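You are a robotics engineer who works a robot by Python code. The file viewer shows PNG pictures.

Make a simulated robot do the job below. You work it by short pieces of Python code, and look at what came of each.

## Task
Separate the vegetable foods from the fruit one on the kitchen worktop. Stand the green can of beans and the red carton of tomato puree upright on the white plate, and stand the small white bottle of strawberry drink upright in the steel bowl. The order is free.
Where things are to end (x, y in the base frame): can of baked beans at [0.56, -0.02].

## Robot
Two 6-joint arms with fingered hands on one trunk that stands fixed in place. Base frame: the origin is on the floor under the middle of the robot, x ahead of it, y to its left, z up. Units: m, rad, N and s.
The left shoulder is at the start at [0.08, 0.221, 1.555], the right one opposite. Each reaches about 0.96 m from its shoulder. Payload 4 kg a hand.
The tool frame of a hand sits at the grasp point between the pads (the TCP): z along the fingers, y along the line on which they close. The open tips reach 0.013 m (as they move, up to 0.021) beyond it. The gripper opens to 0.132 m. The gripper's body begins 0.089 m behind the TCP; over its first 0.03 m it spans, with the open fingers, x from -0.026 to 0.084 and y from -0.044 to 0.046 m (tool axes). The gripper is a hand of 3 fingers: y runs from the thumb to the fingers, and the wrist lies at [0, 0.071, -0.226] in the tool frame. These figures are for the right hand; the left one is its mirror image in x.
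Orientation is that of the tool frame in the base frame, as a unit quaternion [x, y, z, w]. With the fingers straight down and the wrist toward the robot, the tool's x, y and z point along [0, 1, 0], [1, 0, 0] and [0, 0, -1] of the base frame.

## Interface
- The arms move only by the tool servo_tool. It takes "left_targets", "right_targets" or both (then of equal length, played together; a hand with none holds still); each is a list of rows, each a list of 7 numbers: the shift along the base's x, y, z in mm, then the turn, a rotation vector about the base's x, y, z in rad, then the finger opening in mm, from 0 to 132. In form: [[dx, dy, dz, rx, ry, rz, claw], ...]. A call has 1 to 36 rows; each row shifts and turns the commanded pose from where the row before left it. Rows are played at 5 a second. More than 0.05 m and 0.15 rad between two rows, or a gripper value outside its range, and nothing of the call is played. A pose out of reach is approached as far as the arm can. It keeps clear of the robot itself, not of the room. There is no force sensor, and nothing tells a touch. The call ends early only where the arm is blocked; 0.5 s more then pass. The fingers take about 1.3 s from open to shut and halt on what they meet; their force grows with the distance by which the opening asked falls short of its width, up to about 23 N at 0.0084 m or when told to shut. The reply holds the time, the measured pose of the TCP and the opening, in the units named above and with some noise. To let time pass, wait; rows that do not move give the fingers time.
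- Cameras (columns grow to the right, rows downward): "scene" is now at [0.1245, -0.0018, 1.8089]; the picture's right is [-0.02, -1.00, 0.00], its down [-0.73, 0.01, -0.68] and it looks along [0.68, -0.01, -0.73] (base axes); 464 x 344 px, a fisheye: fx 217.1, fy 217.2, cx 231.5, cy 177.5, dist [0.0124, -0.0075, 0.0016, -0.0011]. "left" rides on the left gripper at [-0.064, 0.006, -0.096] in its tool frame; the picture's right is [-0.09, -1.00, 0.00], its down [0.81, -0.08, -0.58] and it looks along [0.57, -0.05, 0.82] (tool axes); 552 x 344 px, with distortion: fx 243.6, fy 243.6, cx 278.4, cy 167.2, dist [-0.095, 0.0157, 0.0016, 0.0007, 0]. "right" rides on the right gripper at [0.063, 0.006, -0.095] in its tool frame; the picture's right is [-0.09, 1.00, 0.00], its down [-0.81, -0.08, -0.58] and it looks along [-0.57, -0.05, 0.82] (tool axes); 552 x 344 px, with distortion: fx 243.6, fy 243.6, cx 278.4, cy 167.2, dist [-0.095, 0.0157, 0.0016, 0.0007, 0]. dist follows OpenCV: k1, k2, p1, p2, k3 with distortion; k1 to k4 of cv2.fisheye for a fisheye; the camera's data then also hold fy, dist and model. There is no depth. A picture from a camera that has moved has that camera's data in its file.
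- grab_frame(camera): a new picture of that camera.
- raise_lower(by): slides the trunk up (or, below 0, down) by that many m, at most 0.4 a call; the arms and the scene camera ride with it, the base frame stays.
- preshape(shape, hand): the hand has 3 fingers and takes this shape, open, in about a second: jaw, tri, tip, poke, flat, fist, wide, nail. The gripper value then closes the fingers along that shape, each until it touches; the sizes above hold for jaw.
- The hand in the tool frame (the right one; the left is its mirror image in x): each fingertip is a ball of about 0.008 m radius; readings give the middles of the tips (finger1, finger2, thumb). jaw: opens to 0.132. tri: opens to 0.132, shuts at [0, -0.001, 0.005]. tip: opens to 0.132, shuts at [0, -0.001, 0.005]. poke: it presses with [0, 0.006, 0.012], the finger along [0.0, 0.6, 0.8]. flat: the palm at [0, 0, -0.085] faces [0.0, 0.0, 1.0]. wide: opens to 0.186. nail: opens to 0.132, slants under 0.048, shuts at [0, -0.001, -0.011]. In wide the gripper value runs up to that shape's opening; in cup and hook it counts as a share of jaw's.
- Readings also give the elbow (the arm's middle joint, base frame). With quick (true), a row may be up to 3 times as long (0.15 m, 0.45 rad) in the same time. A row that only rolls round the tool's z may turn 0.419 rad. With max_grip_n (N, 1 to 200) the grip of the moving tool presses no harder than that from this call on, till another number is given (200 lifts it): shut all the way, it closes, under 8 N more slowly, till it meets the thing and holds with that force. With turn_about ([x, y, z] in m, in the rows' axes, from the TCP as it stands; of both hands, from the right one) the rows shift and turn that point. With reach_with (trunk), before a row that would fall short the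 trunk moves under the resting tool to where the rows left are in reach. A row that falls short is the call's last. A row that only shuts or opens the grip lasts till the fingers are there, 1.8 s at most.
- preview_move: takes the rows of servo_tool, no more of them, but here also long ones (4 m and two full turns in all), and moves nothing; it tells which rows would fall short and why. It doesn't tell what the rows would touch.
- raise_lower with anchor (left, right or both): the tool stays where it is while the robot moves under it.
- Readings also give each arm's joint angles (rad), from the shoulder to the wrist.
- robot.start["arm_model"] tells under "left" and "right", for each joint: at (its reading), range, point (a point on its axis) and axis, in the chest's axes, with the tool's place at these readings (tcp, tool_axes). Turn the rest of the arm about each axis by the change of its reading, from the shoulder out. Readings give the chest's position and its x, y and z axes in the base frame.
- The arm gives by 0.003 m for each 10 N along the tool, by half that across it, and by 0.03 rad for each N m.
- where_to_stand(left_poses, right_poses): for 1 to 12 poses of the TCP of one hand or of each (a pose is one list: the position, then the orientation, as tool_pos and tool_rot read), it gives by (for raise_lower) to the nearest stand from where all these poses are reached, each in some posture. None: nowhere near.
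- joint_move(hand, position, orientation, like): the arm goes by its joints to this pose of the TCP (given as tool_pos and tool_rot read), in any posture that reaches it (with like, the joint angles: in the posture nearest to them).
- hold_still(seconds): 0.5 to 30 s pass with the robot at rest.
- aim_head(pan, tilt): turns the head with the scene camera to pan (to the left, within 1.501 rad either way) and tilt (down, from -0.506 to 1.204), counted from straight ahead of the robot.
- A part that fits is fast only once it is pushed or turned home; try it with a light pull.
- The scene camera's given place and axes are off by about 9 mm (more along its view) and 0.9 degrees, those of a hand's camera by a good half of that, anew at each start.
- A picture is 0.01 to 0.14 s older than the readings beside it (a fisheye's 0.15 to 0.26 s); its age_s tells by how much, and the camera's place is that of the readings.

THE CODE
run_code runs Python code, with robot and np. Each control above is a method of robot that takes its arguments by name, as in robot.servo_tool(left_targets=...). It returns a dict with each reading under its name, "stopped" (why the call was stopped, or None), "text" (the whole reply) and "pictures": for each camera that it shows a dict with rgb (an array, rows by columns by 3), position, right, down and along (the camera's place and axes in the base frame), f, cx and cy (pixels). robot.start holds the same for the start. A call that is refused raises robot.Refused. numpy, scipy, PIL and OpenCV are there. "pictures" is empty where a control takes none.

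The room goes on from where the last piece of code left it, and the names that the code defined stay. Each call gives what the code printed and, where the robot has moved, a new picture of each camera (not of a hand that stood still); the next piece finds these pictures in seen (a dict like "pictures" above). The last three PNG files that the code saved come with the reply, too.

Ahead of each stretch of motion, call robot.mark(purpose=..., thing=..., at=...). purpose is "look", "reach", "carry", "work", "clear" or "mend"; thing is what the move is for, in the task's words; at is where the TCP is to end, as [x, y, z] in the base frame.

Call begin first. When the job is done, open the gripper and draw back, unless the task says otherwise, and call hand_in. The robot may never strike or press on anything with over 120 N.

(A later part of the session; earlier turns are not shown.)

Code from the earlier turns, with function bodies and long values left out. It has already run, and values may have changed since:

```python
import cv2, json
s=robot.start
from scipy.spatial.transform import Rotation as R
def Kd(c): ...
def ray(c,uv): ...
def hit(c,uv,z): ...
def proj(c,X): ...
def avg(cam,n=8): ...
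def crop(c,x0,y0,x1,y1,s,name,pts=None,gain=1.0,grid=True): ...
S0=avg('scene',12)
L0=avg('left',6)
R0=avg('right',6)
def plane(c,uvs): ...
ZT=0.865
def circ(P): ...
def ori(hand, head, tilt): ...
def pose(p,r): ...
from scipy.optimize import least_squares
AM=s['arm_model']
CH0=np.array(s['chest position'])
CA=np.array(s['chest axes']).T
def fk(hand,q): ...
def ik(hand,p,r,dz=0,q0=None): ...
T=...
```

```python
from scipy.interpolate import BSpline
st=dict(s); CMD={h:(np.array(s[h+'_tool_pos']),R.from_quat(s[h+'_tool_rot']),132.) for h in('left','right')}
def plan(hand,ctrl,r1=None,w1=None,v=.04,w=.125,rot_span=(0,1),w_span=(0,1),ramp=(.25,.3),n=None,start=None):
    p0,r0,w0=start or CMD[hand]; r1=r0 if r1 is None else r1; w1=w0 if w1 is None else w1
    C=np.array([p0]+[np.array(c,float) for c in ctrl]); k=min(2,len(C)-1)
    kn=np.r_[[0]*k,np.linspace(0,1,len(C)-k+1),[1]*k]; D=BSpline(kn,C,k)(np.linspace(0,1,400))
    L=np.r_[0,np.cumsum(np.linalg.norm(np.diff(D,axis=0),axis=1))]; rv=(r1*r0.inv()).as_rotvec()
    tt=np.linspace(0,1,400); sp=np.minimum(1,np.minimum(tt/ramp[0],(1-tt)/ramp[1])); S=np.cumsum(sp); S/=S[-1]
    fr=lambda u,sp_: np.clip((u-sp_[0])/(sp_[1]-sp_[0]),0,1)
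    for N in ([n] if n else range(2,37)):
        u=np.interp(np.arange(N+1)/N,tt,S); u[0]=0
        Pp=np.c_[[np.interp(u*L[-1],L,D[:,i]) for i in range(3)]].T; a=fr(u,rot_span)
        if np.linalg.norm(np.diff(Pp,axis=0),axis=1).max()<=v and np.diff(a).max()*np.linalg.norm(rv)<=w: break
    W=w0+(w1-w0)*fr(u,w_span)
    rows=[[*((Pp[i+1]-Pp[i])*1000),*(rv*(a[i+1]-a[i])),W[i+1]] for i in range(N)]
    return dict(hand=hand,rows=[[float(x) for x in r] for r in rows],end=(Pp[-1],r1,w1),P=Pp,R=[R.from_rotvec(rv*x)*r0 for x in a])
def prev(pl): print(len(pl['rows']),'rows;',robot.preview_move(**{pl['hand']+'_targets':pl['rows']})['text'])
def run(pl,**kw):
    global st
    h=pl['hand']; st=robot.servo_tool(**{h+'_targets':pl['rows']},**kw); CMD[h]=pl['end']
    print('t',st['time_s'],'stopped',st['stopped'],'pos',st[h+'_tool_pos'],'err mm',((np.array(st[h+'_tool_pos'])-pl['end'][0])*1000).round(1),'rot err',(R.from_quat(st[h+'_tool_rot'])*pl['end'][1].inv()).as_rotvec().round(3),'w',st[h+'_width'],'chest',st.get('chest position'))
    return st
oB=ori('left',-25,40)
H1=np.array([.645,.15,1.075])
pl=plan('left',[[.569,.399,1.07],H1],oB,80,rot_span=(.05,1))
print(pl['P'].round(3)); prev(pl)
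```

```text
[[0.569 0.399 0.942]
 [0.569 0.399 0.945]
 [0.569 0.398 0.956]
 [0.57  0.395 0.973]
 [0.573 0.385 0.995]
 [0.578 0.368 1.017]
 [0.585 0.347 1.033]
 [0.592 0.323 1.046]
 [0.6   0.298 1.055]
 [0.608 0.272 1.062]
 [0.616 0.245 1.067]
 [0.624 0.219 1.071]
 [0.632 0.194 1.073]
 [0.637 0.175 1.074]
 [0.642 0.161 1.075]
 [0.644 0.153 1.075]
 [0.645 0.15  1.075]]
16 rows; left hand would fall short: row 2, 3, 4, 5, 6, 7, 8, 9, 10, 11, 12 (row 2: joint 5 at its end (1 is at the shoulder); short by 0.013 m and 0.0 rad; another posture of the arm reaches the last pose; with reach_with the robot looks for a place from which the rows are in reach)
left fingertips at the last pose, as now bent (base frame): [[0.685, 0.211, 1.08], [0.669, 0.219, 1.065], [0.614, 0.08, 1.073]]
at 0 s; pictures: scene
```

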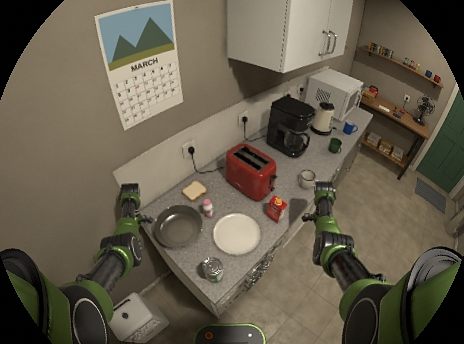

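```python
def slerp(a,b,t): return R.from_rotvec((b*a.inv()).as_rotvec()*t)*a
def plan(hand,ctrl,r1=None,w1=None,rmid=None,v=.04,w=.13,rot_span=(0,1),w_span=(0,1),ramp=(.25,.3),n=None,start=None):
    p0,r0,w0=start or CMD[hand]; r1=r0 if r1 is None else r1; w1=w0 if w1 is None else w1
    C=np.array([p0]+[np.array(c,float) for c in ctrl]); k=min(2,len(C)-1)
    kn=np.r_[[0]*k,np.linspace(0,1,len(C)-k+1),[1]*k]; D=BSpline(kn,C,k)(np.linspace(0,1,400))
    L=np.r_[0,np.cumsum(np.linalg.norm(np.diff(D,axis=0),axis=1))]
    of=(lambda t: slerp(r0,r1,t)) if rmid is None else (lambda t: slerp(slerp(r0,rmid,t),slerp(rmid,r1,t),t))
    tt=np.linspace(0,1,400); sp=np.minimum(1,np.minimum(tt/ramp[0],(1-tt)/ramp[1])); S=np.cumsum(sp); S/=S[-1]
    fr=lambda u,sp_: np.clip((u-sp_[0])/(sp_[1]-sp_[0]),0,1)
    for N in ([n] if n else range(2,37)):
        u=np.interp(np.arange(N+1)/N,tt,S); u[0]=0
        Pp=np.c_[[np.interp(u*L[-1],L,D[:,i]) for i in range(3)]].T; Rs=[of(x) for x in fr(u,rot_span)]
        dr=np.array([(Rs[i+1]*Rs[i].inv()).as_rotvec() for i in range(N)])
        if np.linalg.norm(np.diff(Pp,axis=0),axis=1).max()<=v and np.linalg.norm(dr,axis=1).max()<=w: break
    W=w0+(w1-w0)*fr(u,w_span)
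    rows=[[*((Pp[i+1]-Pp[i])*1000),*dr[i],W[i+1]] for i in range(N)]
    return dict(hand=hand,rows=[[float(x) for x in r] for r in rows],end=(Pp[-1],r1,w1),P=Pp,R=Rs,W=W)
def chk(pl,dz=0):
    q=None
    for p,r in zip(pl['P'],pl['R']):
        q,e,el=ik(pl['hand'],p,r,dz,q); print(p.round(3),q[[0,1,3,4,5,6]].round(2),round(e,4),el.round(2))
rm=slerp(CMD['left'][1],oB,.3); rm=R.from_rotvec([0,-.6,0])*rm
pl=plan('left',[[.575,.39,1.05],H1],oB,80,rmid=rm)
chk(pl); prev(pl)
```

```text
[0.569 0.399 0.942] [ 0.31  0.68  0.64 -0.22 -1.99 -0.33] 0.0 [0.33 0.3  1.29]
[0.569 0.399 0.945] [ 0.31  0.66  0.7  -0.21 -2.01 -0.34] 0.0 [0.33 0.3  1.28]
[0.57  0.397 0.955] [ 0.32  0.63  0.78 -0.18 -2.02 -0.34] 0.0061 [0.32 0.3  1.27]
[0.572 0.392 0.971] [ 0.34  0.58  0.88 -0.12 -2.02 -0.33] 0.0179 [0.3  0.3  1.26]
[0.576 0.38  0.991] [ 0.35  0.51  1.05 -0.02 -2.02 -0.29] 0.0293 [0.28 0.29 1.25]
[0.582 0.361 1.01 ] [ 0.35  0.42  1.23  0.09 -2.02 -0.21] 0.0345 [0.26 0.28 1.23]
[0.589 0.34  1.025] [ 0.34  0.36  1.36  0.22 -2.02 -0.1 ] 0.0328 [0.24 0.28 1.22]
[0.596 0.316 1.037] [ 0.32  0.32  1.45  0.33 -2.02  0.02] 0.026 [0.23 0.27 1.21]
[0.603 0.292 1.046] [ 0.3   0.29  1.52  0.45 -2.02  0.16] 0.0152 [0.22 0.26 1.21]
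[0.611 0.267 1.054] [ 0.28  0.28  1.56  0.55 -2.02  0.3 ] 0.0013 [0.22 0.26 1.21]
[0.618 0.242 1.061] [ 0.25  0.27  1.59  0.65 -1.96  0.43] 0.0 [0.21 0.25 1.2 ]
[0.626 0.216 1.066] [ 0.21  0.25  1.6   0.74 -1.88  0.57] 0.0 [0.21 0.25 1.2 ]
[0.633 0.193 1.07 ] [ 0.18  0.24  1.6   0.81 -1.8   0.69] 0.0 [0.21 0.24 1.2 ]
[0.638 0.174 1.072] [ 0.15  0.24  1.59  0.87 -1.73  0.79] 0.0 [0.2  0.24 1.2 ]
[0.642 0.161 1.074] [ 0.13  0.24  1.59  0.91 -1.68  0.86] 0.0 [0.2  0.24 1.2 ]
[0.644 0.153 1.075] [ 0.12  0.24  1.58  0.93 -1.65  0.9 ] 0.0 [0.2  0.24 1.2 ]
[0.645 0.15  1.075] [ 0.12  0.24  1.58  0.94 -1.64  0.91] 0.0 [0.2  0.24 1.2 ]
16 rows; left hand would fall short: row 2, 3, 4, 5, 6, 7, 8, 9, 10, 11, 15 (row 2: joint 5 at its end (1 is at the shoulder); short by 0.01 m and 0.052 rad; another posture of the arm reaches the last pose; with reach_with the robot looks for a place from which the rows are in reach)
left fingertips at the last pose, as now bent (base frame): [[0.685, 0.211, 1.08], [0.669, 0.219, 1.065], [0.614, 0.08, 1.073]]
at 0 s; pictures: scene
```

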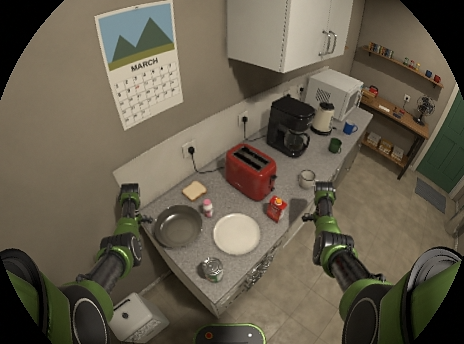

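```python
def jplan(hand,p1,r1,w1,dz=0,bump=np.zeros(7),n=None,v=.042,w=.135,ramp=(.25,.3),w_span=(0,1)):
    p0,r0,w0=CMD[hand]; q0=np.array(st[hand+'_joint angles']); q1,e,_=ik(hand,p1,r1,dz); ch=CH0+[0,0,dz]
    def F(q):
        a,b,_,_=fk(hand,q); return ch+CA@a,R.from_matrix(CA@b)
    a0,b0=F(q0); e0=p0-a0; er=(r0*b0.inv()).as_rotvec()
    tt=np.linspace(0,1,400); sp=np.minimum(1,np.minimum(tt/ramp[0],(1-tt)/ramp[1])); S=np.cumsum(sp); S/=S[-1]
    for N in ([n] if n else range(6,37)):
        u=np.interp(np.arange(N+1)/N,tt,S); u[0]=0; Pp=[];Rs=[]
        for x in u:
            a,b=F(q0+(q1-q0)*x+np.array(bump)*(27/4*x*(1-x)**2)); Pp.append(a+e0*(1-x)); Rs.append(R.from_rotvec(er*(1-x))*b)
        Pp=np.array(Pp); dr=np.array([(Rs[i+1]*Rs[i].inv()).as_rotvec() for i in range(N)])
        if np.linalg.norm(np.diff(Pp,axis=0),axis=1).max()<=v and np.linalg.norm(dr,axis=1).max()<=w: break
    W=w0+(w1-w0)*np.clip((u-w_span[0])/(w_span[1]-w_span[0]),0,1)
    rows=[[*((Pp[i+1]-Pp[i])*1000),*dr[i],W[i+1]] for i in range(N)]
    return dict(hand=hand,rows=[[float(x) for x in r] for r in rows],end=(Pp[-1],Rs[-1],w1),P=Pp,R=Rs,W=W)
def tips(pl):
    for p,r,w in zip(pl['P'],pl['R'],pl['W']):
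        g=w/2000+.009; print(p.round(3),(p+r.apply([[.012,g,.005],[-.012,g,.005],[0,-g,.004]])).round(3).tolist())
pl=jplan('left',H1,oB,80,bump=[0,.12,0,0,0,.10,0])
tips(pl); prev(pl)
```

```text
[0.569 0.399 0.942] [[0.644, 0.411, 0.936], [0.644, 0.387, 0.936], [0.494, 0.399, 0.938]]
[0.575 0.399 0.944] [[0.65, 0.412, 0.94], [0.65, 0.388, 0.94], [0.5, 0.399, 0.939]]
[0.592 0.399 0.951] [[0.666, 0.412, 0.951], [0.666, 0.388, 0.951], [0.518, 0.397, 0.942]]
[0.617 0.397 0.963] [[0.69, 0.413, 0.969], [0.691, 0.389, 0.969], [0.545, 0.393, 0.948]]
[0.647 0.392 0.979] [[0.717, 0.411, 0.992], [0.719, 0.387, 0.992], [0.579, 0.385, 0.957]]
[0.678 0.383 0.997] [[0.743, 0.406, 1.017], [0.747, 0.383, 1.017], [0.614, 0.372, 0.969]]
[0.703 0.37  1.014] [[0.762, 0.398, 1.038], [0.767, 0.375, 1.04], [0.644, 0.354, 0.98]]
[0.718 0.354 1.026] [[0.772, 0.387, 1.052], [0.779, 0.364, 1.055], [0.665, 0.333, 0.99]]
[0.726 0.336 1.033] [[0.774, 0.373, 1.06], [0.782, 0.351, 1.065], [0.678, 0.311, 0.997]]
[0.727 0.317 1.038] [[0.771, 0.358, 1.062], [0.78, 0.337, 1.069], [0.684, 0.287, 1.002]]
[0.724 0.297 1.039] [[0.763, 0.341, 1.061], [0.773, 0.321, 1.069], [0.685, 0.262, 1.006]]
[0.716 0.276 1.039] [[0.751, 0.323, 1.057], [0.762, 0.304, 1.067], [0.68, 0.238, 1.01]]
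[0.705 0.254 1.039] [[0.736, 0.303, 1.052], [0.749, 0.286, 1.064], [0.673, 0.213, 1.014]]
[0.692 0.233 1.04 ] [[0.72, 0.282, 1.048], [0.734, 0.267, 1.061], [0.663, 0.189, 1.019]]
[0.679 0.211 1.044] [[0.703, 0.261, 1.046], [0.718, 0.248, 1.06], [0.653, 0.166, 1.027]]
[0.667 0.192 1.049] [[0.688, 0.242, 1.047], [0.704, 0.23, 1.062], [0.643, 0.146, 1.037]]
[0.658 0.176 1.056] [[0.677, 0.225, 1.051], [0.693, 0.215, 1.065], [0.636, 0.13, 1.047]]
[0.652 0.165 1.063] [[0.669, 0.213, 1.055], [0.685, 0.204, 1.07], [0.632, 0.119, 1.057]]
[0.648 0.156 1.069] [[0.664, 0.204, 1.059], [0.681, 0.196, 1.075], [0.629, 0.111, 1.065]]
[0.646 0.152 1.074] [[0.661, 0.199, 1.062], [0.678, 0.191, 1.078], [0.627, 0.106, 1.07]]
[0.645 0.15  1.075] [[0.66, 0.197, 1.063], [0.677, 0.189, 1.079], [0.627, 0.105, 1.072]]
20 rows; every row is in reach
left fingertips at the last pose, as now bent (base frame): [[0.685, 0.211, 1.081], [0.669, 0.219, 1.065], [0.614, 0.08, 1.073]]
at 0 s; pictures: scene
```

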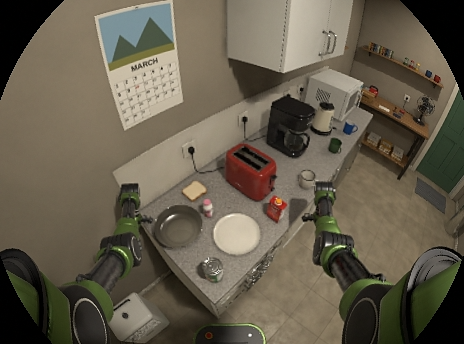

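```python
def worst(pl,dz=0):
    q=None; E=[]; J=[]
    for p,r in zip(pl['P'],pl['R']):
        q,e,el=ik(pl['hand'],p,r,dz,q); E.append(e); J.append(q[5])
    return round(max(E),4),np.round(J[1:10],2).tolist()
for c in ([.61,.39,1.03],[.64,.39,1.03]):
  for pit in (.7,1.0):
    for f in (.3,.55):
      for sp in (1,.75):
        rm=R.from_rotvec([0,-pit,0])*slerp(CMD['left'][1],oB,f)
        pl=plan('left',[c,H1],oB,80,rmid=rm,rot_span=(0,sp),w=.145)
        print(c,pit,f,sp,len(pl['rows']),worst(pl))
```

```text
[0.61, 0.39, 1.03] 0.7 0.3 1 15 (np.float64(0.0157), [-2.0, -2.02, -2.02, -2.02, -2.02, -2.02, -2.02, -1.97, -1.92])
[0.61, 0.39, 1.03] 0.7 0.3 0.75 23 (np.float64(0.0085), [-2.0, -2.02, -2.02, -2.02, -2.02, -2.02, -2.02, -2.02, -2.0])
[0.61, 0.39, 1.03] 0.7 0.55 1 18 (np.float64(0.0144), [-2.0, -2.02, -2.02, -2.02, -2.02, -2.02, -2.02, -1.99, -1.94])
[0.61, 0.39, 1.03] 0.7 0.55 0.75 22 (np.float64(0.0078), [-2.0, -2.02, -2.02, -2.02, -2.02, -2.02, -2.01, -1.98, -1.94])
[0.61, 0.39, 1.03] 1.0 0.3 1 18 (np.float64(0.0058), [-2.0, -2.02, -2.02, -2.02, -2.02, -2.0, -1.95, -1.91, -1.87])
[0.61, 0.39, 1.03] 1.0 0.3 0.75 25 (np.float64(0.0018), [-2.0, -2.01, -2.02, -2.02, -2.02, -2.0, -1.97, -1.93, -1.89])
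[0.61, 0.39, 1.03] 1.0 0.55 1 20 (np.float64(0.0061), [-2.0, -2.02, -2.02, -2.02, -2.02, -2.01, -1.97, -1.92, -1.87])
[0.61, 0.39, 1.03] 1.0 0.55 0.75 25 (np.float64(0.002), [-2.0, -2.01, -2.02, -2.02, -2.02, -2.0, -1.96, -1.91, -1.87])
[0.64, 0.39, 1.03] 0.7 0.3 1 15 (np.float64(0.0075), [-2.0, -2.02, -2.02, -2.02, -2.02, -2.02, -2.0, -1.96, -1.91])
[0.64, 0.39, 1.03] 0.7 0.3 0.75 23 (np.float64(0.002), [-1.99, -2.01, -2.02, -2.02, -2.02, -2.02, -2.01, -1.99, -1.97])
[0.64, 0.39, 1.03] 0.7 0.55 1 18 (np.float64(0.0062), [-2.0, -2.01, -2.02, -2.02, -2.02, -2.02, -2.01, -1.97, -1.92])
[0.64, 0.39, 1.03] 0.7 0.55 0.75 22 (np.float64(0.0016), [-1.99, -2.01, -2.02, -2.02, -2.02, -2.01, -1.98, -1.95, -1.91])
[0.64, 0.39, 1.03] 1.0 0.3 1 18 (np.float64(0.0003), [-2.0, -2.01, -2.02, -2.02, -2.0, -1.97, -1.93, -1.89, -1.85])
[0.64, 0.39, 1.03] 1.0 0.3 0.75 25 (np.float64(0.0), [-1.99, -2.01, -2.01, -2.01, -2.0, -1.97, -1.94, -1.91, -1.87])
[0.64, 0.39, 1.03] 1.0 0.55 1 20 (np.float64(0.0003), [-2.0, -2.01, -2.02, -2.02, -2.01, -1.98, -1.94, -1.9, -1.85])
[0.64, 0.39, 1.03] 1.0 0.55 0.75 25 (np.float64(0.0), [-1.99, -2.01, -2.01, -2.01, -2.0, -1.97, -1.93, -1.89, -1.85])
at 0 s; pictures: none, as the robot has not moved
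```

```python
rm=R.from_rotvec([0,-1.0,0])*slerp(CMD['left'][1],oB,.3)
pl=plan('left',[[.66,.39,1.04],H1],oB,80,rmid=rm,w=.145)
tips(pl); prev(pl)
```

```text
[0.569 0.399 0.942] [[0.644, 0.411, 0.936], [0.644, 0.387, 0.936], [0.494, 0.399, 0.938]]
[0.571 0.399 0.944] [[0.646, 0.411, 0.94], [0.646, 0.387, 0.94], [0.496, 0.399, 0.938]]
[0.576 0.398 0.95 ] [[0.65, 0.411, 0.95], [0.651, 0.387, 0.95], [0.503, 0.397, 0.94]]
[0.585 0.395 0.96 ] [[0.658, 0.41, 0.966], [0.658, 0.386, 0.967], [0.514, 0.392, 0.944]]
[0.597 0.389 0.974] [[0.667, 0.406, 0.986], [0.668, 0.383, 0.989], [0.53, 0.383, 0.951]]
[0.61  0.378 0.99 ] [[0.675, 0.399, 1.009], [0.677, 0.375, 1.013], [0.548, 0.367, 0.961]]
[0.621 0.362 1.005] [[0.681, 0.387, 1.028], [0.684, 0.364, 1.034], [0.565, 0.347, 0.971]]
[0.63  0.343 1.018] [[0.684, 0.372, 1.044], [0.688, 0.35, 1.051], [0.579, 0.323, 0.982]]
[0.636 0.322 1.029] [[0.685, 0.356, 1.055], [0.69, 0.334, 1.064], [0.591, 0.297, 0.993]]
[0.641 0.3   1.039] [[0.685, 0.338, 1.063], [0.691, 0.317, 1.073], [0.6, 0.27, 1.004]]
[0.644 0.277 1.047] [[0.684, 0.318, 1.068], [0.691, 0.299, 1.08], [0.607, 0.243, 1.014]]
[0.646 0.253 1.054] [[0.681, 0.298, 1.07], [0.69, 0.28, 1.084], [0.613, 0.216, 1.025]]
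[0.647 0.229 1.06 ] [[0.678, 0.276, 1.071], [0.688, 0.26, 1.085], [0.617, 0.189, 1.036]]
[0.647 0.206 1.065] [[0.674, 0.254, 1.07], [0.686, 0.24, 1.085], [0.621, 0.163, 1.047]]
[0.647 0.186 1.069] [[0.669, 0.234, 1.068], [0.683, 0.222, 1.084], [0.623, 0.141, 1.056]]
[0.646 0.17  1.072] [[0.666, 0.218, 1.066], [0.681, 0.208, 1.082], [0.625, 0.125, 1.063]]
[0.646 0.159 1.074] [[0.663, 0.206, 1.065], [0.679, 0.198, 1.08], [0.626, 0.113, 1.068]]
[0.645 0.152 1.075] [[0.661, 0.199, 1.064], [0.677, 0.191, 1.079], [0.626, 0.107, 1.071]]
[0.645 0.15  1.075] [[0.66, 0.197, 1.063], [0.677, 0.189, 1.079], [0.627, 0.105, 1.072]]
18 rows; left hand would fall short: row 2, 3, 5 (row 2: joint 5 at its end (1 is at the shoulder); short by 0.007 m and 0.052 rad; another posture of the arm reaches the last pose; with reach_with the robot looks for a place from which the rows are in reach)
left fingertips at the last pose, as now bent (base frame): [[0.685, 0.212, 1.08], [0.669, 0.219, 1.065], [0.614, 0.08, 1.073]]
at 0 s; pictures: scene
```

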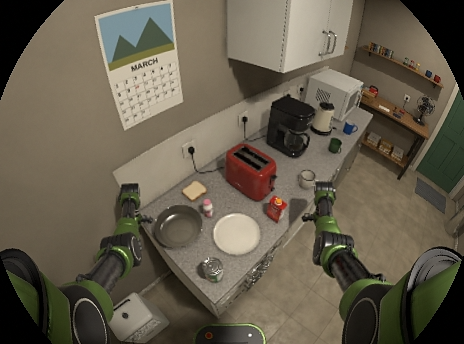

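```python
crop(L0,20,0,300,60,4,'a.png',gain=2)
for z in (.90,.92,.94,.96):
    print(z,circ(hit(S0,[[181,204.3],[201.6,223],[153.7,229],[175,247],[162,211],[195,209.5],[195,239.5],[160,242]],z)), circ(hit(L0,[[40,1],[90,12],[130,17],[165,18],[210,15],[250,8],[280,1]],z)), hit(L0,[[165,18]],z).round(3))
```

```text
0.9 (array([0.6566, 0.2528]), 0.1221) (array([0.6439, 0.13  ]), 0.2146) [[0.631 0.344 0.9  ]]
0.92 (array([0.6448, 0.2472]), 0.1194) (array([0.6338, 0.1599]), 0.1832) [[0.623 0.343 0.92 ]]
0.94 (array([0.6331, 0.2416]), 0.1168) (array([0.6238, 0.1899]), 0.1518) [[0.615 0.341 0.94 ]]
0.96 (array([0.6214, 0.236 ]), 0.1141) (array([0.6137, 0.2198]), 0.1203) [[0.607 0.34  0.96 ]]
at 0 s; pictures: a.png
```

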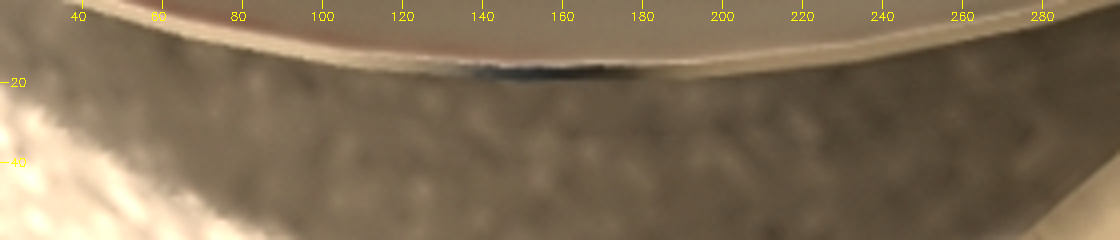

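```python
H1=np.array([.635,.14,1.10])
def rimclear(pl,c=(.612,.226),r=.114,z=.965):
    out=[]
    for p,rr,w in zip(pl['P'],pl['R'],pl['W']):
        g=w/2000+.009; T_=p+rr.apply([[.012,g,.005],[-.012,g,.005],[0,-g,.004]])
        out.append(np.hypot(np.linalg.norm(T_[:,:2]-c,axis=1)-r,T_[:,2]-z).min()-.008)
    return np.round(min(out),3)
for c1,c2,pit in (([.66,.405,.985],[.675,.33,1.09],1.0),([.67,.405,.985],[.68,.33,1.09],1.1),([.675,.405,.98],[.69,.33,1.09],1.1)):
    rm=R.from_rotvec([0,-pit,0])*slerp(CMD['left'][1],oB,.25)
    pl=plan('left',[c1,c2,H1],oB,80,rmid=rm,w=.145); print(rimclear(pl),worst(pl)); prev(pl)
tips(pl)
```

```text
0.023 (np.float64(0.0), [-1.99, -1.98, -1.96, -1.93, -1.9, -1.9, -1.91, -1.91, -1.9])
17 rows; every row is in reach
left fingertips at the last pose, as now bent (base frame): [[0.675, 0.201, 1.105], [0.659, 0.209, 1.09], [0.604, 0.07, 1.098]]
0.022 (np.float64(0.0), [-1.99, -1.98, -1.96, -1.92, -1.88, -1.85, -1.85, -1.86, -1.85])
18 rows; every row is in reach
left fingertips at the last pose, as now bent (base frame): [[0.676, 0.201, 1.105], [0.659, 0.209, 1.09], [0.604, 0.07, 1.098]]
0.02 (np.float64(0.0), [-1.99, -1.98, -1.95, -1.91, -1.86, -1.83, -1.82, -1.84, -1.83])
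18 rows; every row is in reach
left fingertips at the last pose, as now bent (base frame): [[0.675, 0.201, 1.105], [0.659, 0.209, 1.09], [0.604, 0.07, 1.098]]
[0.569 0.399 0.942] [[0.644, 0.411, 0.936], [0.644, 0.387, 0.936], [0.494, 0.399, 0.938]]
[0.572 0.399 0.943] [[0.647, 0.412, 0.939], [0.647, 0.388, 0.939], [0.498, 0.399, 0.937]]
[0.582 0.4   0.947] [[0.656, 0.413, 0.947], [0.656, 0.389, 0.948], [0.509, 0.399, 0.937]]
[0.598 0.4   0.953] [[0.671, 0.414, 0.96], [0.671, 0.39, 0.961], [0.527, 0.398, 0.937]]
[0.62  0.399 0.964] [[0.689, 0.416, 0.979], [0.691, 0.392, 0.981], [0.553, 0.394, 0.94]]
[0.646 0.395 0.981] [[0.71, 0.415, 1.002], [0.712, 0.392, 1.005], [0.584, 0.386, 0.949]]
[0.667 0.387 1.001] [[0.726, 0.411, 1.027], [0.729, 0.388, 1.032], [0.612, 0.374, 0.965]]
[0.681 0.373 1.026] [[0.734, 0.402, 1.054], [0.737, 0.379, 1.061], [0.631, 0.355, 0.987]]
[0.683 0.354 1.05 ] [[0.731, 0.386, 1.078], [0.736, 0.364, 1.086], [0.639, 0.331, 1.011]]
[0.681 0.327 1.066] [[0.724, 0.364, 1.093], [0.729, 0.343, 1.103], [0.641, 0.299, 1.028]]
[0.676 0.298 1.077] [[0.714, 0.339, 1.1], [0.721, 0.319, 1.112], [0.64, 0.266, 1.041]]
[0.669 0.268 1.085] [[0.704, 0.312, 1.103], [0.712, 0.294, 1.116], [0.637, 0.232, 1.053]]
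[0.662 0.239 1.09 ] [[0.692, 0.285, 1.103], [0.702, 0.268, 1.117], [0.633, 0.199, 1.064]]
[0.654 0.209 1.094] [[0.681, 0.257, 1.1], [0.692, 0.243, 1.116], [0.628, 0.166, 1.074]]
[0.647 0.184 1.097] [[0.67, 0.233, 1.097], [0.683, 0.22, 1.113], [0.624, 0.14, 1.083]]
[0.642 0.165 1.098] [[0.662, 0.213, 1.093], [0.676, 0.203, 1.109], [0.621, 0.12, 1.089]]
[0.638 0.151 1.099] [[0.655, 0.199, 1.091], [0.671, 0.19, 1.106], [0.618, 0.105, 1.093]]
[0.636 0.143 1.1  ] [[0.652, 0.19, 1.089], [0.668, 0.182, 1.104], [0.617, 0.097, 1.096]]
[0.635 0.14  1.1  ] [[0.65, 0.187, 1.088], [0.667, 0.179, 1.104], [0.617, 0.095, 1.097]]
at 0 s; pictures: scene
```

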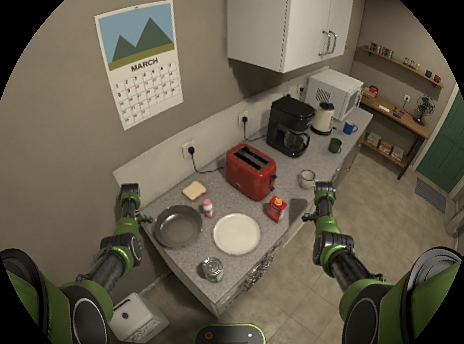

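```python
rm=R.from_rotvec([0,-1.0,0])*slerp(CMD['left'][1],oB,.25)
pl=plan('left',[[.66,.41,.99],[.675,.34,1.10],H1],oB,80,rmid=rm,w=.145); print(rimclear(pl))
t=robot.preview_move(left_targets=pl['rows'])['text']; print(t)
assert 'every row is in reach' in t
robot.mark(purpose='reach',thing='bottle of strawberry drink',at=H1.tolist())
run(pl)
L1=avg('left',6); S1=avg('scene',6)
crop(L1,0,0,552,344,2,'a.png',gain=1.2)
```

```text
0.032
every row is in reach
left fingertips at the last pose, as now bent (base frame): [[0.675, 0.201, 1.106], [0.659, 0.209, 1.09], [0.604, 0.07, 1.099]]
t 4.5 stopped None pos [0.6338, 0.1407, 1.1014] err mm [-1.2  0.7  1.4] rot err [-0.001  0.004  0.   ] w 0.0804 chest [0.0055, -0.0006, 1.555]
at 4 s; pictures: scene, left, a.png
```

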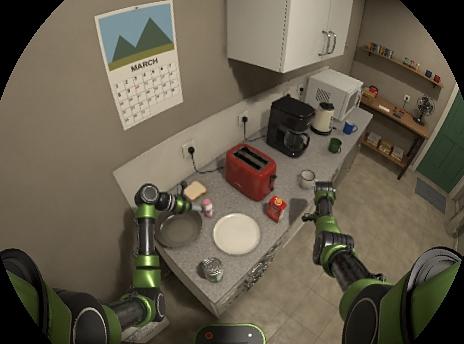

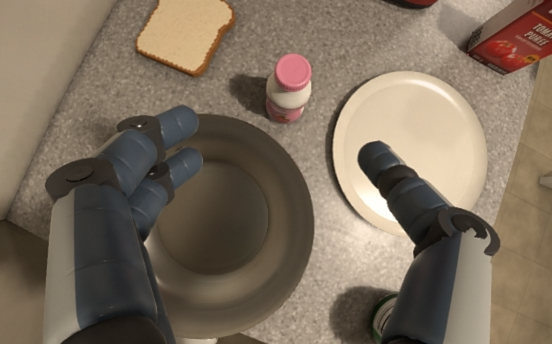

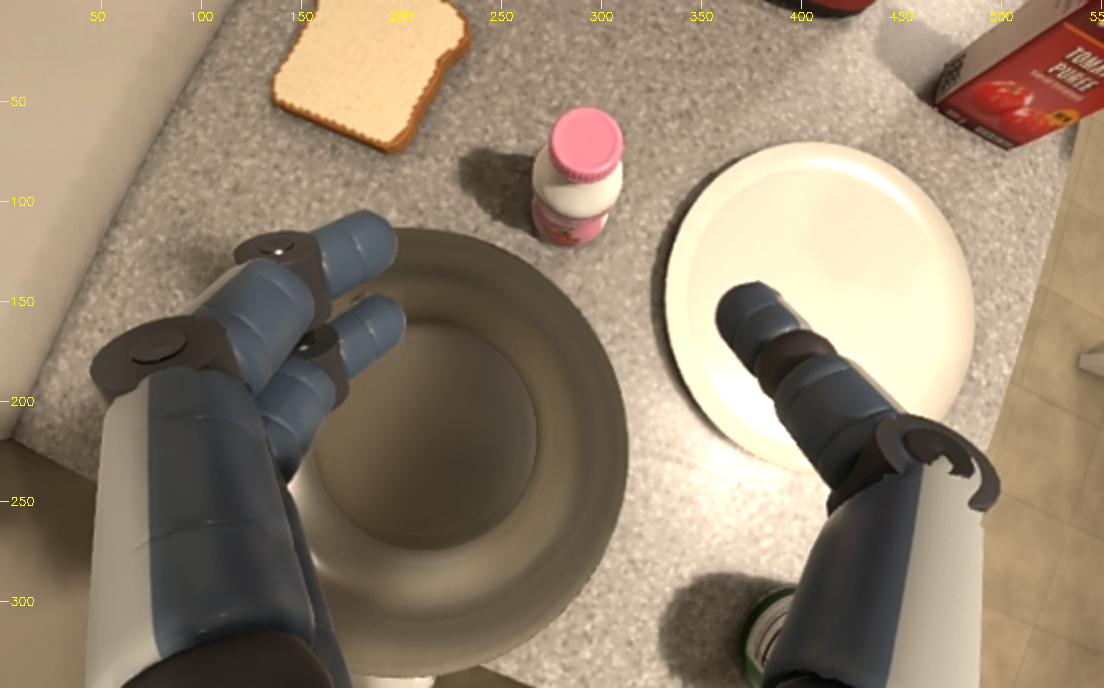

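```python
crop(L1,240,40,340,135,9,'a.png',gain=1.1)
crop(L1,320,0,552,250,4,'b.png',gain=0.95)
crop(L1,0,90,330,344,3,'c.png',gain=1.5)
plateL=[[332.5,150],[405,70.5],[486.5,160],[355,90],[460,92],[473,208],[350,207],[395,235]]
bowlL=[[205,113.5],[250,122],[290,153],[313.5,222],[298,282],[260,322],[200,337]]
for z in (.87,.88,.89,.90,.91,.92):
    print(z,'plate',circ(hit(L1,plateL,z)),circ(hit(S0,[[213,232],[259.7,233],[236,212.4],[236,254.3],[220,218.5],[253,218.5],[253,248],[220,248]],z)),
      'wall L1',(hit(L1,[[117,0],[65,95],[8,217]],z)[:,:2].sum(1)/2**.5).round(3),'L0',(hit(L0,[[0,151],[40,176]],z)[:,:2].sum(1)/2**.5).round(3),
      'front L1',(hit(L1,[[538,62],[515,160],[494,228]],z)[:,:2].sum(1)/2**.5).round(3),'R0',(hit(R0,[[450,4],[500,83]],z)[:,:2].sum(1)/2**.5).round(3))
for z in (.94,.95,.96,.97): print(z,circ(hit(L1,bowlL,z)))
```

```text
0.87 plate (array([ 0.5915, -0.0827]), 0.1315) (array([ 0.6301, -0.0363]), 0.1151) wall L1 [0.883 0.878 0.873] L0 [0.899 0.898] front L1 [0.189 0.185 0.186] R0 [0.237 0.237]
0.88 plate (array([ 0.5925, -0.0759]), 0.1277) (array([ 0.6248, -0.0359]), 0.1139) wall L1 [0.874 0.869 0.864] L0 [0.883 0.882] front L1 [0.2   0.195 0.196] R0 [0.233 0.233]
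0.89 plate (array([ 0.5934, -0.0691]), 0.1239) (array([ 0.6194, -0.0356]), 0.1126) wall L1 [0.864 0.859 0.855] L0 [0.868 0.867] front L1 [0.21  0.206 0.207] R0 [0.229 0.229]
0.9 plate (array([ 0.5944, -0.0623]), 0.1201) (array([ 0.614 , -0.0352]), 0.1114) wall L1 [0.854 0.849 0.845] L0 [0.853 0.852] front L1 [0.221 0.216 0.217] R0 [0.225 0.225]
0.91 plate (array([ 0.5953, -0.0556]), 0.1162) (array([ 0.6086, -0.0348]), 0.1102) wall L1 [0.845 0.84  0.836] L0 [0.837 0.836] front L1 [0.231 0.227 0.228] R0 [0.221 0.221]
0.92 plate (array([ 0.5963, -0.0488]), 0.1124) (array([ 0.6032, -0.0345]), 0.109) wall L1 [0.835 0.83  0.826] L0 [0.822 0.821] front L1 [0.241 0.237 0.238] R0 [0.217 0.217]
0.94 (array([0.6096, 0.2304]), 0.1262)
0.95 (array([0.6102, 0.2275]), 0.1216)
0.96 (array([0.6107, 0.2246]), 0.117)
0.97 (array([0.6113, 0.2218]), 0.1124)
at 4 s; pictures: a.png, b.png, c.png
```

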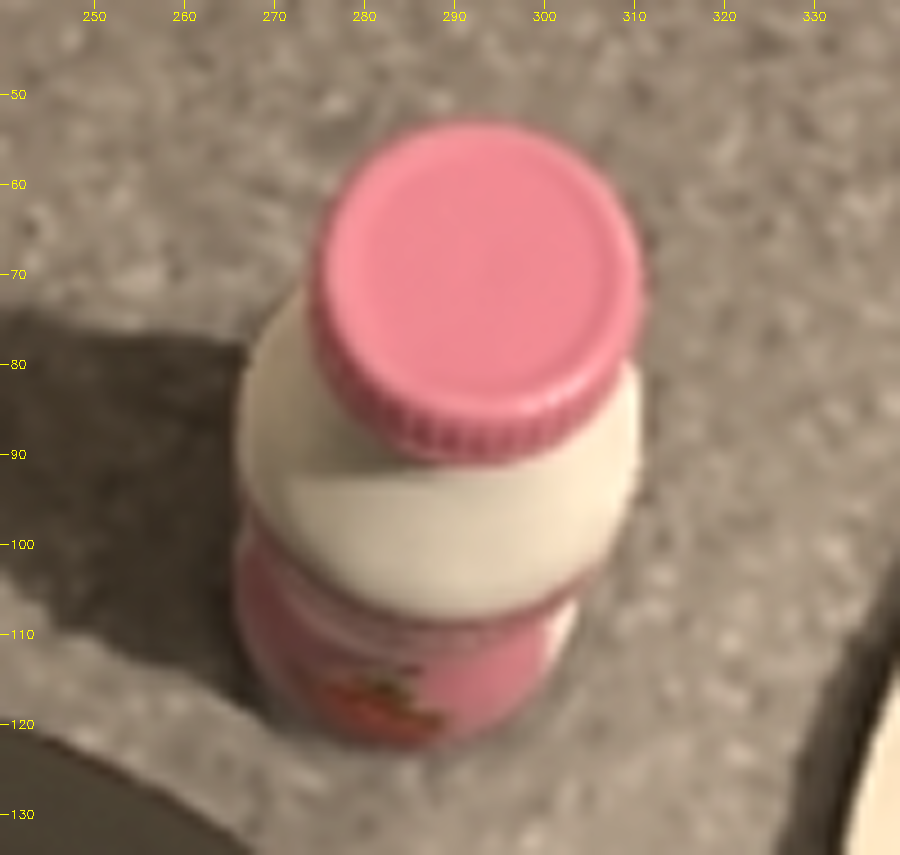

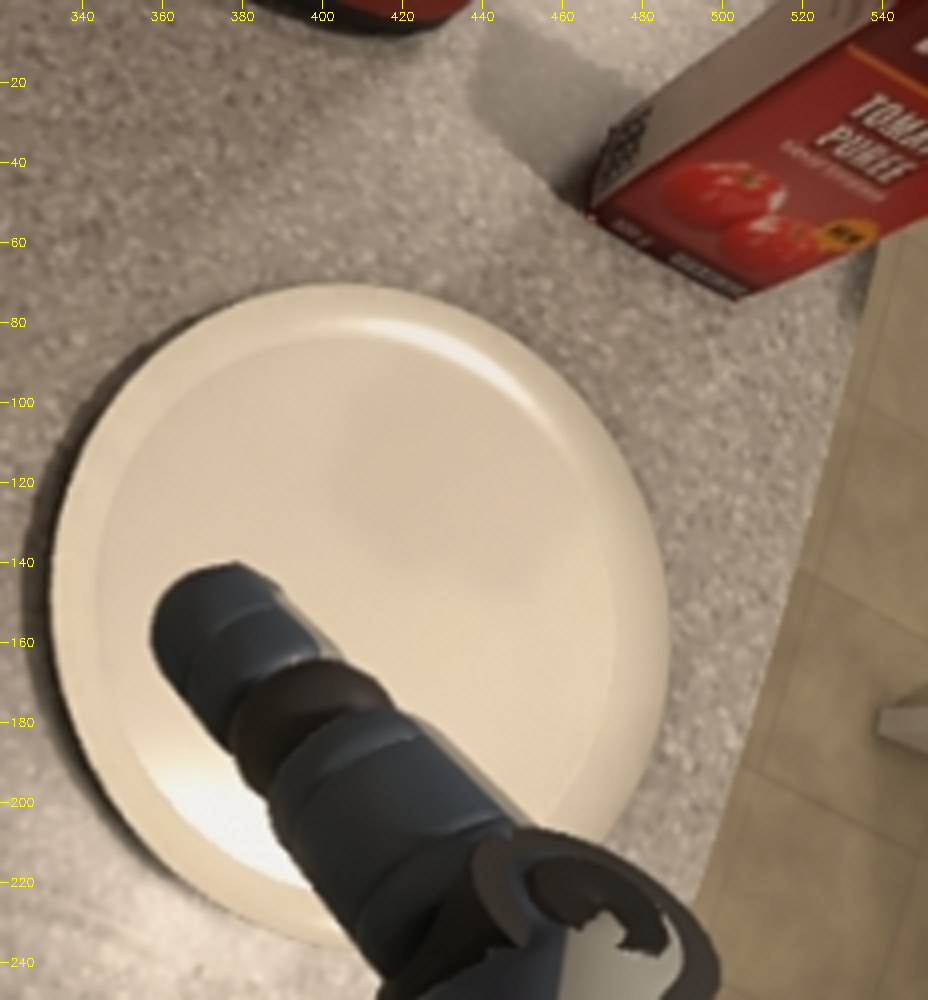

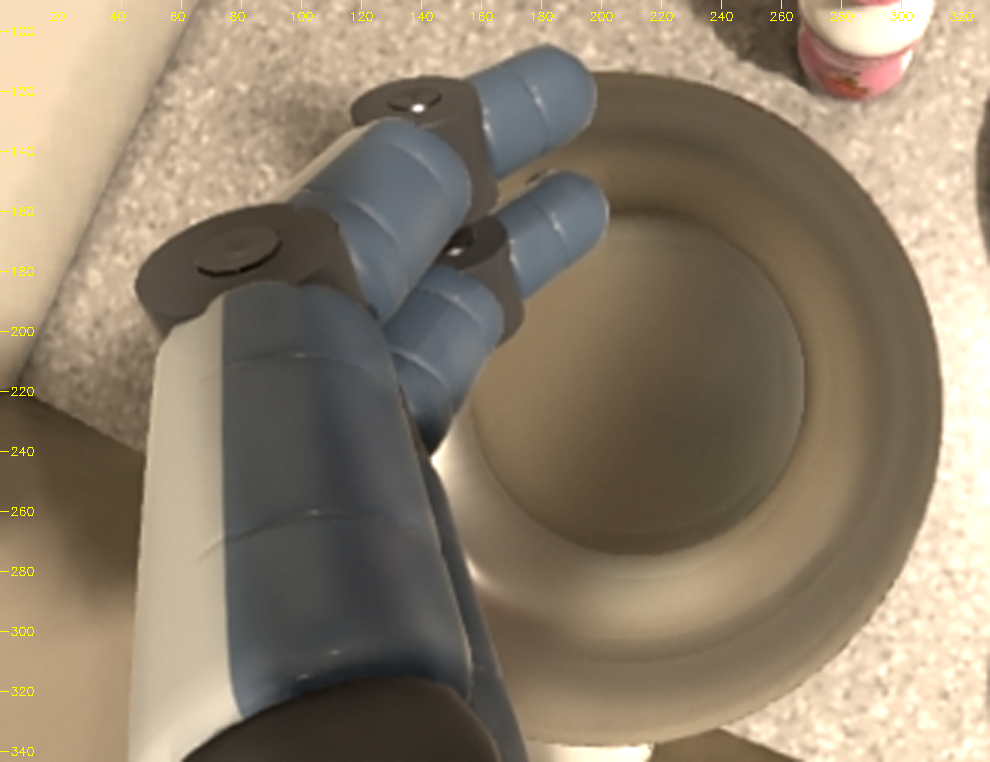

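```python
ZT=.902
capL=[[292.5,53.3],[310.7,70.5],[293,86],[275.3,69],[280.5,57.5],[305.5,58],[305.5,81.5],[280,81]]
botL=[[285,122.5],[270,115.5],[299,116.5],[266,105],[303.5,107],[277,120.5],[293,120.7]]
for z in (.902,.906,.91): print('foot',z,circ(hit(L1,botL,z)))
for z in (.98,.99,1.0,1.01): print('cap',z,circ(hit(L1,capL,z)),hit(S0,[[206.4,201]],z).round(3))
for z in (.95,.96,.97): print('shoulder',z,circ(hit(L1,[[266,88],[310.5,87],[288,108.3],[272,101],[304,102]],z)))
for z in (.902,.91): print('bowl floor',z,circ(hit(L1,[[212,162],[267.5,216],[212,274],[157,220],[252,177],[251,258],[172,258]],z)))
for z in (.905,.91): print('plate floor',z,circ(hit(L1,[[343.5,148],[405,83],[473,160],[362,100],[452,103],[462,199],[355,193]],z)))
print('carton foot',hit(L1,[[466.5,54],[504,74.5],[470,38]],ZT).round(3))
def tool(st,h): return np.array(st[h+'_tool_pos']),R.from_quat(st[h+'_tool_rot'])
p,r=tool(st,'left'); tp=p+r.apply(st['left_fingertips']); print(st['left_fingertips']); print(proj(L1,tp).round(1), 243.6*.008/np.linalg.norm(tp-L1['position'],axis=1))
crop(L1,150,90,410,190,4,'a.png',pts=proj(L1,tp),gain=1.4)
print({k:v for k,v in L1.items() if k!='rgb'})
```

```text
foot 0.902 (array([0.7166, 0.0866]), 0.0252)
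foot 0.906 (array([0.7154, 0.0874]), 0.0249)
foot 0.91 (array([0.7142, 0.0882]), 0.0246)
cap 0.98 (array([0.7253, 0.0815]), 0.0182) [[0.741 0.105 0.98 ]]
cap 0.99 (array([0.721 , 0.0845]), 0.0174) [[0.734 0.104 0.99 ]]
cap 1.0 (array([0.7167, 0.0875]), 0.0167) [[0.726 0.103 1.   ]]
cap 1.01 (array([0.7124, 0.0904]), 0.0159) [[0.719 0.101 1.01 ]]
shoulder 0.95 (array([0.7204, 0.0854]), 0.0255)
shoulder 0.96 (array([0.7168, 0.0879]), 0.0246)
shoulder 0.97 (array([0.7132, 0.0904]), 0.0236)
bowl floor 0.902 (array([0.6106, 0.2262]), 0.0709)
bowl floor 0.91 (array([0.6109, 0.2243]), 0.0691)
plate floor 0.905 (array([ 0.5957, -0.0546]), 0.099)
plate floor 0.91 (array([ 0.5961, -0.0513]), 0.0974)
carton foot [[ 0.702 -0.209  0.902]
 [ 0.653 -0.261  0.902]
 [ 0.725 -0.229  0.902]]
[[-0.0122, 0.0473, 0.0056], [0.012, 0.048, 0.0064], [-0.0002, -0.0486, 0.0042]]
[[178.2 123. ]
 [183.7 164.9]
 [374.4 162.2]] [16.12204117 14.5782188  14.99853531]
{'position': array([0.6244, 0.1516, 1.2153]), 'right': array([-0.356 , -0.9325,  0.0615]), 'down': array([-0.9331,  0.351 , -0.0785]), 'along': array([ 0.0516, -0.0854, -0.995 ]), 'f': 243.6, 'cx': 278.4, 'cy': 167.2, 'fy': 243.6, 'dist': array([-0.095 ,  0.0157,  0.0016,  0.0007,  0.    ]), 'model': 'radial', 'age_s': 0.119}
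at 4 s; pictures: a.png
```

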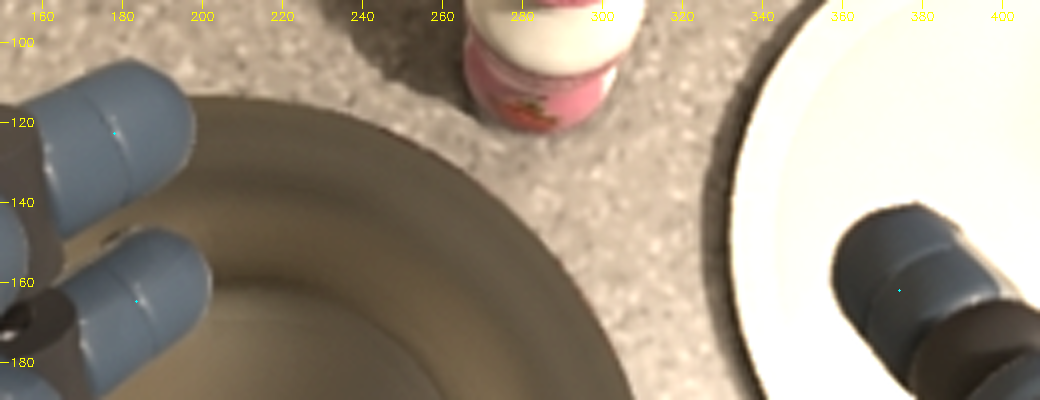

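```python
B=np.array([.7165,.087]); BW=np.array([.611,.224])
for head,t in ((-25,30),(-30,30),(-35,30),(-30,25),(-35,35)):
    o=ori('left',head,t); o2=ori('left',-10,t)
    print(head,t,[ (round(ik('left',p,oo)[1],4),ik('left',p,oo)[0][[3,5]].round(2).tolist()) for p,oo in (([*B,.95],o),([*B,1.04],o),([*BW,1.045],o),([*BW,1.045],o2),([*BW,.955],o2))])
```

```text
-25 30 [(np.float64(0.0), [0.72, -1.3]), (np.float64(0.0), [1.11, -1.51]), (np.float64(0.0), [1.54, -1.83]), (np.float64(0.0), [1.65, -1.63]), (np.float64(0.0), [1.39, -1.45])]
-30 30 [(np.float64(0.0), [0.62, -1.35]), (np.float64(0.0), [1.06, -1.57]), (np.float64(0.0), [1.5, -1.89]), (np.float64(0.0), [1.65, -1.63]), (np.float64(0.0), [1.39, -1.45])]
-35 30 [(np.float64(0.0), [0.49, -1.38]), (np.float64(0.0), [1.0, -1.62]), (np.float64(0.0), [1.45, -1.95]), (np.float64(0.0), [1.65, -1.63]), (np.float64(0.0), [1.39, -1.45])]
-30 25 [(np.float64(0.0), [0.51, -1.35]), (np.float64(0.0), [0.99, -1.61]), (np.float64(0.0), [1.47, -1.93]), (np.float64(0.0), [1.62, -1.68]), (np.float64(0.0), [1.36, -1.5])]
-35 35 [(np.float64(0.0), [0.57, -1.37]), (np.float64(0.0), [1.04, -1.59]), (np.float64(0.0), [1.47, -1.91]), (np.float64(0.0), [1.68, -1.56]), (np.float64(0.0), [1.41, -1.4])]
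at 4 s; pictures: none, as the robot has not moved
```

```python
oB=ori('left',-32,31); zB=oB.apply([0,0,1])
G=np.array([*B,.948])-.005*zB
PG=G-.075*zB
pl=plan('left',[[.66,.122,1.075],PG],oB,78,v=.03); prev(pl)
robot.mark(purpose='reach',thing='bottle of strawberry drink',at=G.tolist())
run(pl)
L2=avg('left',6)
def ring(c,z,r,n=48): a=np.linspace(0,2*np.pi,n,endpoint=False); return np.c_[c[0]+r*np.cos(a),c[1]+r*np.sin(a),np.full(n,z)]
crop(L2,150,0,420,260,4,'a.png',pts=proj(L2,np.r_[ring(B,1.0,.0167),ring(B,.902,.0248),ring(B,.96,.0246),ring(BW,.966,.114,120)]),gain=1.1)
```

```text
5 rows; every row is in reach
left fingertips at the last pose, as now bent (base frame): [[0.717, 0.142, 1.019], [0.699, 0.153, 1.007], [0.656, 0.065, 1.015]]
t 5.8 stopped None pos [0.682, 0.1068, 1.0179] err mm [ 0.4 -2.   1.3] rot err [ 0.003 -0.003  0.009] w 0.0784 chest [0.0058, -0.0009, 1.5551]
at 6 s; pictures: scene, left, a.png
```

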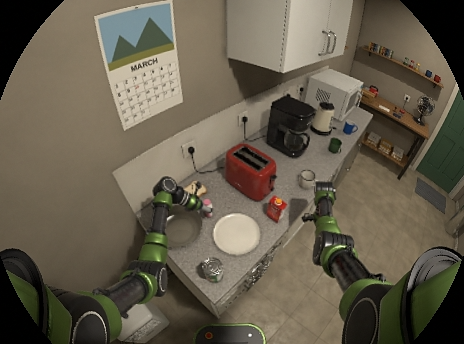

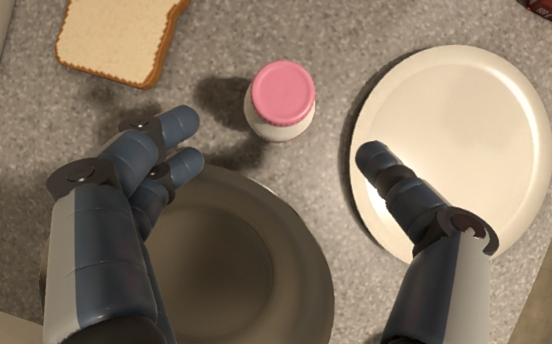

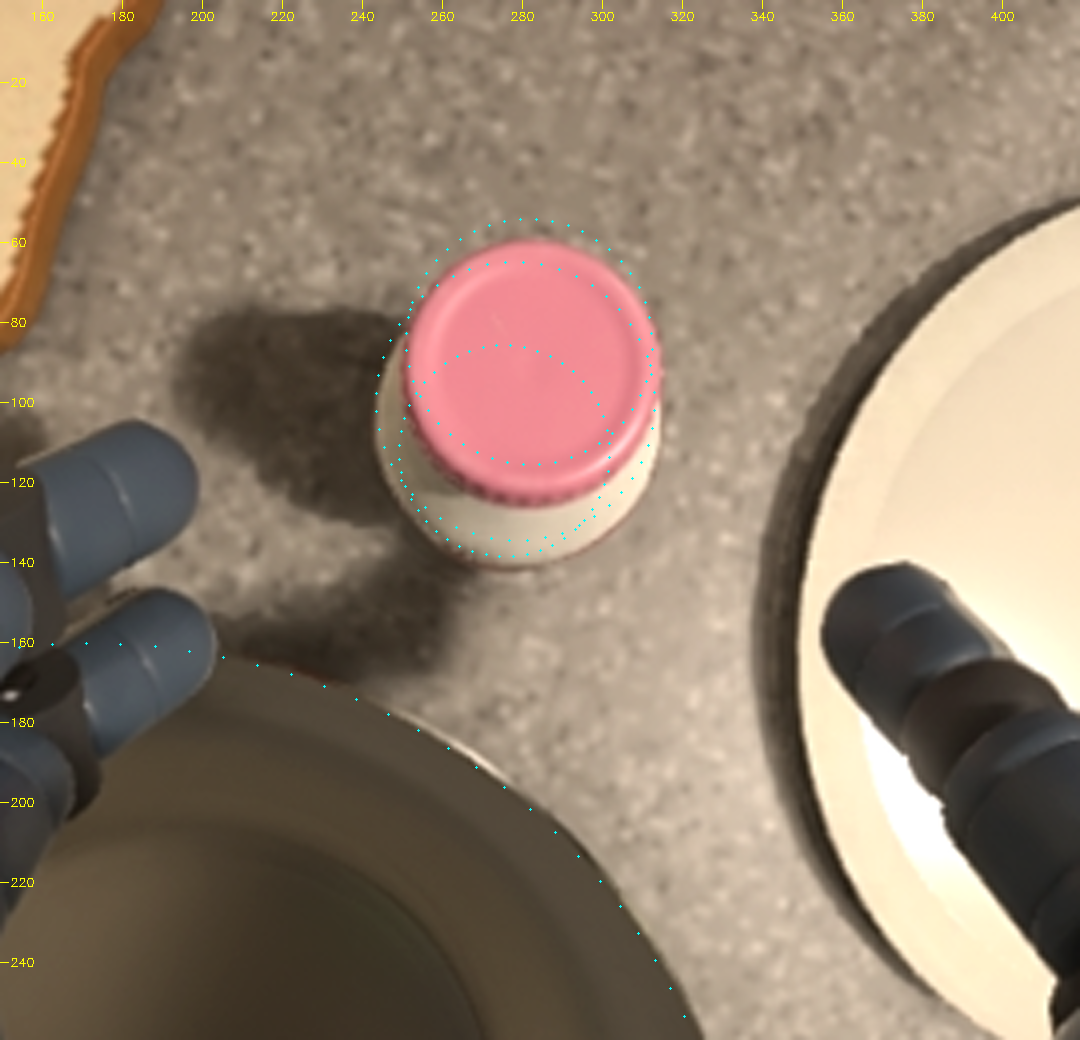

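```python
def tri(obs):
    A=np.zeros((3,3)); b=np.zeros(3); Rr=[]
    for c,uv in obs:
        v=ray(c,[uv])[0]; M=np.eye(3)-np.outer(v,v); A+=M; b+=M@c['position']; Rr.append((M,c['position']))
    X=np.linalg.solve(A,b); return X.round(4),[round(float(np.linalg.norm(M@(X-p))),4) for M,p in Rr]
cap2=[[283,59.7],[315,92],[283,122.5],[251,90],[260.5,68.5],[305.5,69],[305,114],[260,113]]
for z in (.995,1.0,1.005,1.01): print(z,circ(hit(L1,capL,z)),circ(hit(L2,cap2,z)))
for z in (.955,.96,.965,.97): print('shoulder',z,circ(hit(L1,[[266,88],[310.5,87],[288,108.3],[272,101],[304,102]],z)),circ(hit(L2,[[243,107],[314.7,104],[278,141],[253,130],[303,131]],z)))
def ortho(c,x0,x1,y0,y1,z,res=.001):
    X,Y=np.meshgrid(np.arange(x0,x1,res),np.arange(y0,y1,res),indexing='ij'); uv=proj(c,np.c_[X.ravel(),Y.ravel(),np.full(X.size,z)]).reshape(*X.shape,2).astype(np.float32)
    return cv2.remap(c['rgb'],uv[...,0],uv[...,1],cv2.INTER_CUBIC)
def hp(a): g=a.astype(np.float32).mean(2); return cv2.GaussianBlur(g,(0,0),1)-cv2.GaussianBlur(g,(0,0),4)
def match(c1,c2,box,z):
    x0,x1,y0,y1=box; a=hp(ortho(c1,x0,x1,y0,y1,z)); b=hp(ortho(c2,x0-.012,x1+.012,y0-.012,y1+.012,z))
    m=cv2.matchTemplate(b,a,cv2.TM_CCOEFF_NORMED); i,j=np.unravel_index(m.argmax(),m.shape); return (int(i-12),int(j-12),round(float(m.max()),2))
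for z in (.89,.895,.9,.905,.91,.915):
    print(z,[match(L1,L2,b,z) for b in ((.76,.80,.02,.08),(.78,.85,.15,.25),(.73,.77,.24,.30),(.72,.76,-.10,-.04))])
```

```text
0.995 (array([0.7188, 0.086 ]), 0.0171) (array([0.7142, 0.0871]), 0.0179)
1.0 (array([0.7167, 0.0875]), 0.0167) (array([0.7132, 0.088 ]), 0.0173)
1.005 (array([0.7146, 0.089 ]), 0.0163) (array([0.7123, 0.0888]), 0.0166)
1.01 (array([0.7124, 0.0904]), 0.0159) (array([0.7114, 0.0896]), 0.016)
shoulder 0.955 (array([0.7186, 0.0866]), 0.025) (array([0.714 , 0.0878]), 0.0261)
shoulder 0.96 (array([0.7168, 0.0879]), 0.0246) (array([0.7133, 0.0884]), 0.0254)
shoulder 0.965 (array([0.715 , 0.0891]), 0.0241) (array([0.7126, 0.0891]), 0.0247)
shoulder 0.97 (array([0.7132, 0.0904]), 0.0236) (array([0.7119, 0.0897]), 0.0239)
0.89 [(-3, 0, 0.35), (-3, 3, 0.83), (-11, 13, 0.45), (-3, -1, 0.67)]
0.895 [(-2, 0, 0.42), (-2, 3, 0.83), (-10, 12, 0.37), (-2, -1, 0.61)]
0.9 [(-1, 0, 0.45), (-2, 1, 0.85), (-9, 10, 0.29), (-2, -1, 0.49)]
0.905 [(-1, -1, 0.5), (-2, 0, 0.86), (-1, 10, 0.27), (-1, 0, 0.4)]
0.91 [(-1, -1, 0.46), (-1, -1, 0.86), (-2, 3, 0.38), (0, 0, 0.3)]
0.915 [(0, -1, 0.41), (-1, -2, 0.87), (-2, -1, 0.4), (0, 0, 0.22)]
at 6 s; pictures: none, as the robot has not moved
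```

```python
ZT=.907; B=np.array([.712,.0895])
G=np.array([*B,.957])-.005*zB
pl=plan('left',[G],oB,74,v=.022,ramp=(.25,.45))
pl['rows']+=[[0,0,0,0,0,0,74],[0,0,0,0,0,0,0]]; pl['end']=(G,oB,0.)
robot.mark(purpose='reach',thing='bottle of strawberry drink',at=G.tolist())
run(pl,max_grip_n=12)
print(st['left_fingertips'])
L3=avg('left',4); crop(L3,120,40,440,300,3,'a.png',gain=1.2)
```

```text
t 9.5 stopped None pos [0.7079, 0.0895, 0.9636] err mm [-1.9 -1.4  2.3] rot err [-0.    -0.002  0.004] w 0.0346 chest [0.0059, -0.0008, 1.5551]
[[-0.0124, 0.0259, 0.0044], [0.012, 0.0271, 0.0049], [0.0005, -0.0243, 0.0028]]
at 10 s; pictures: scene, left, a.png
```

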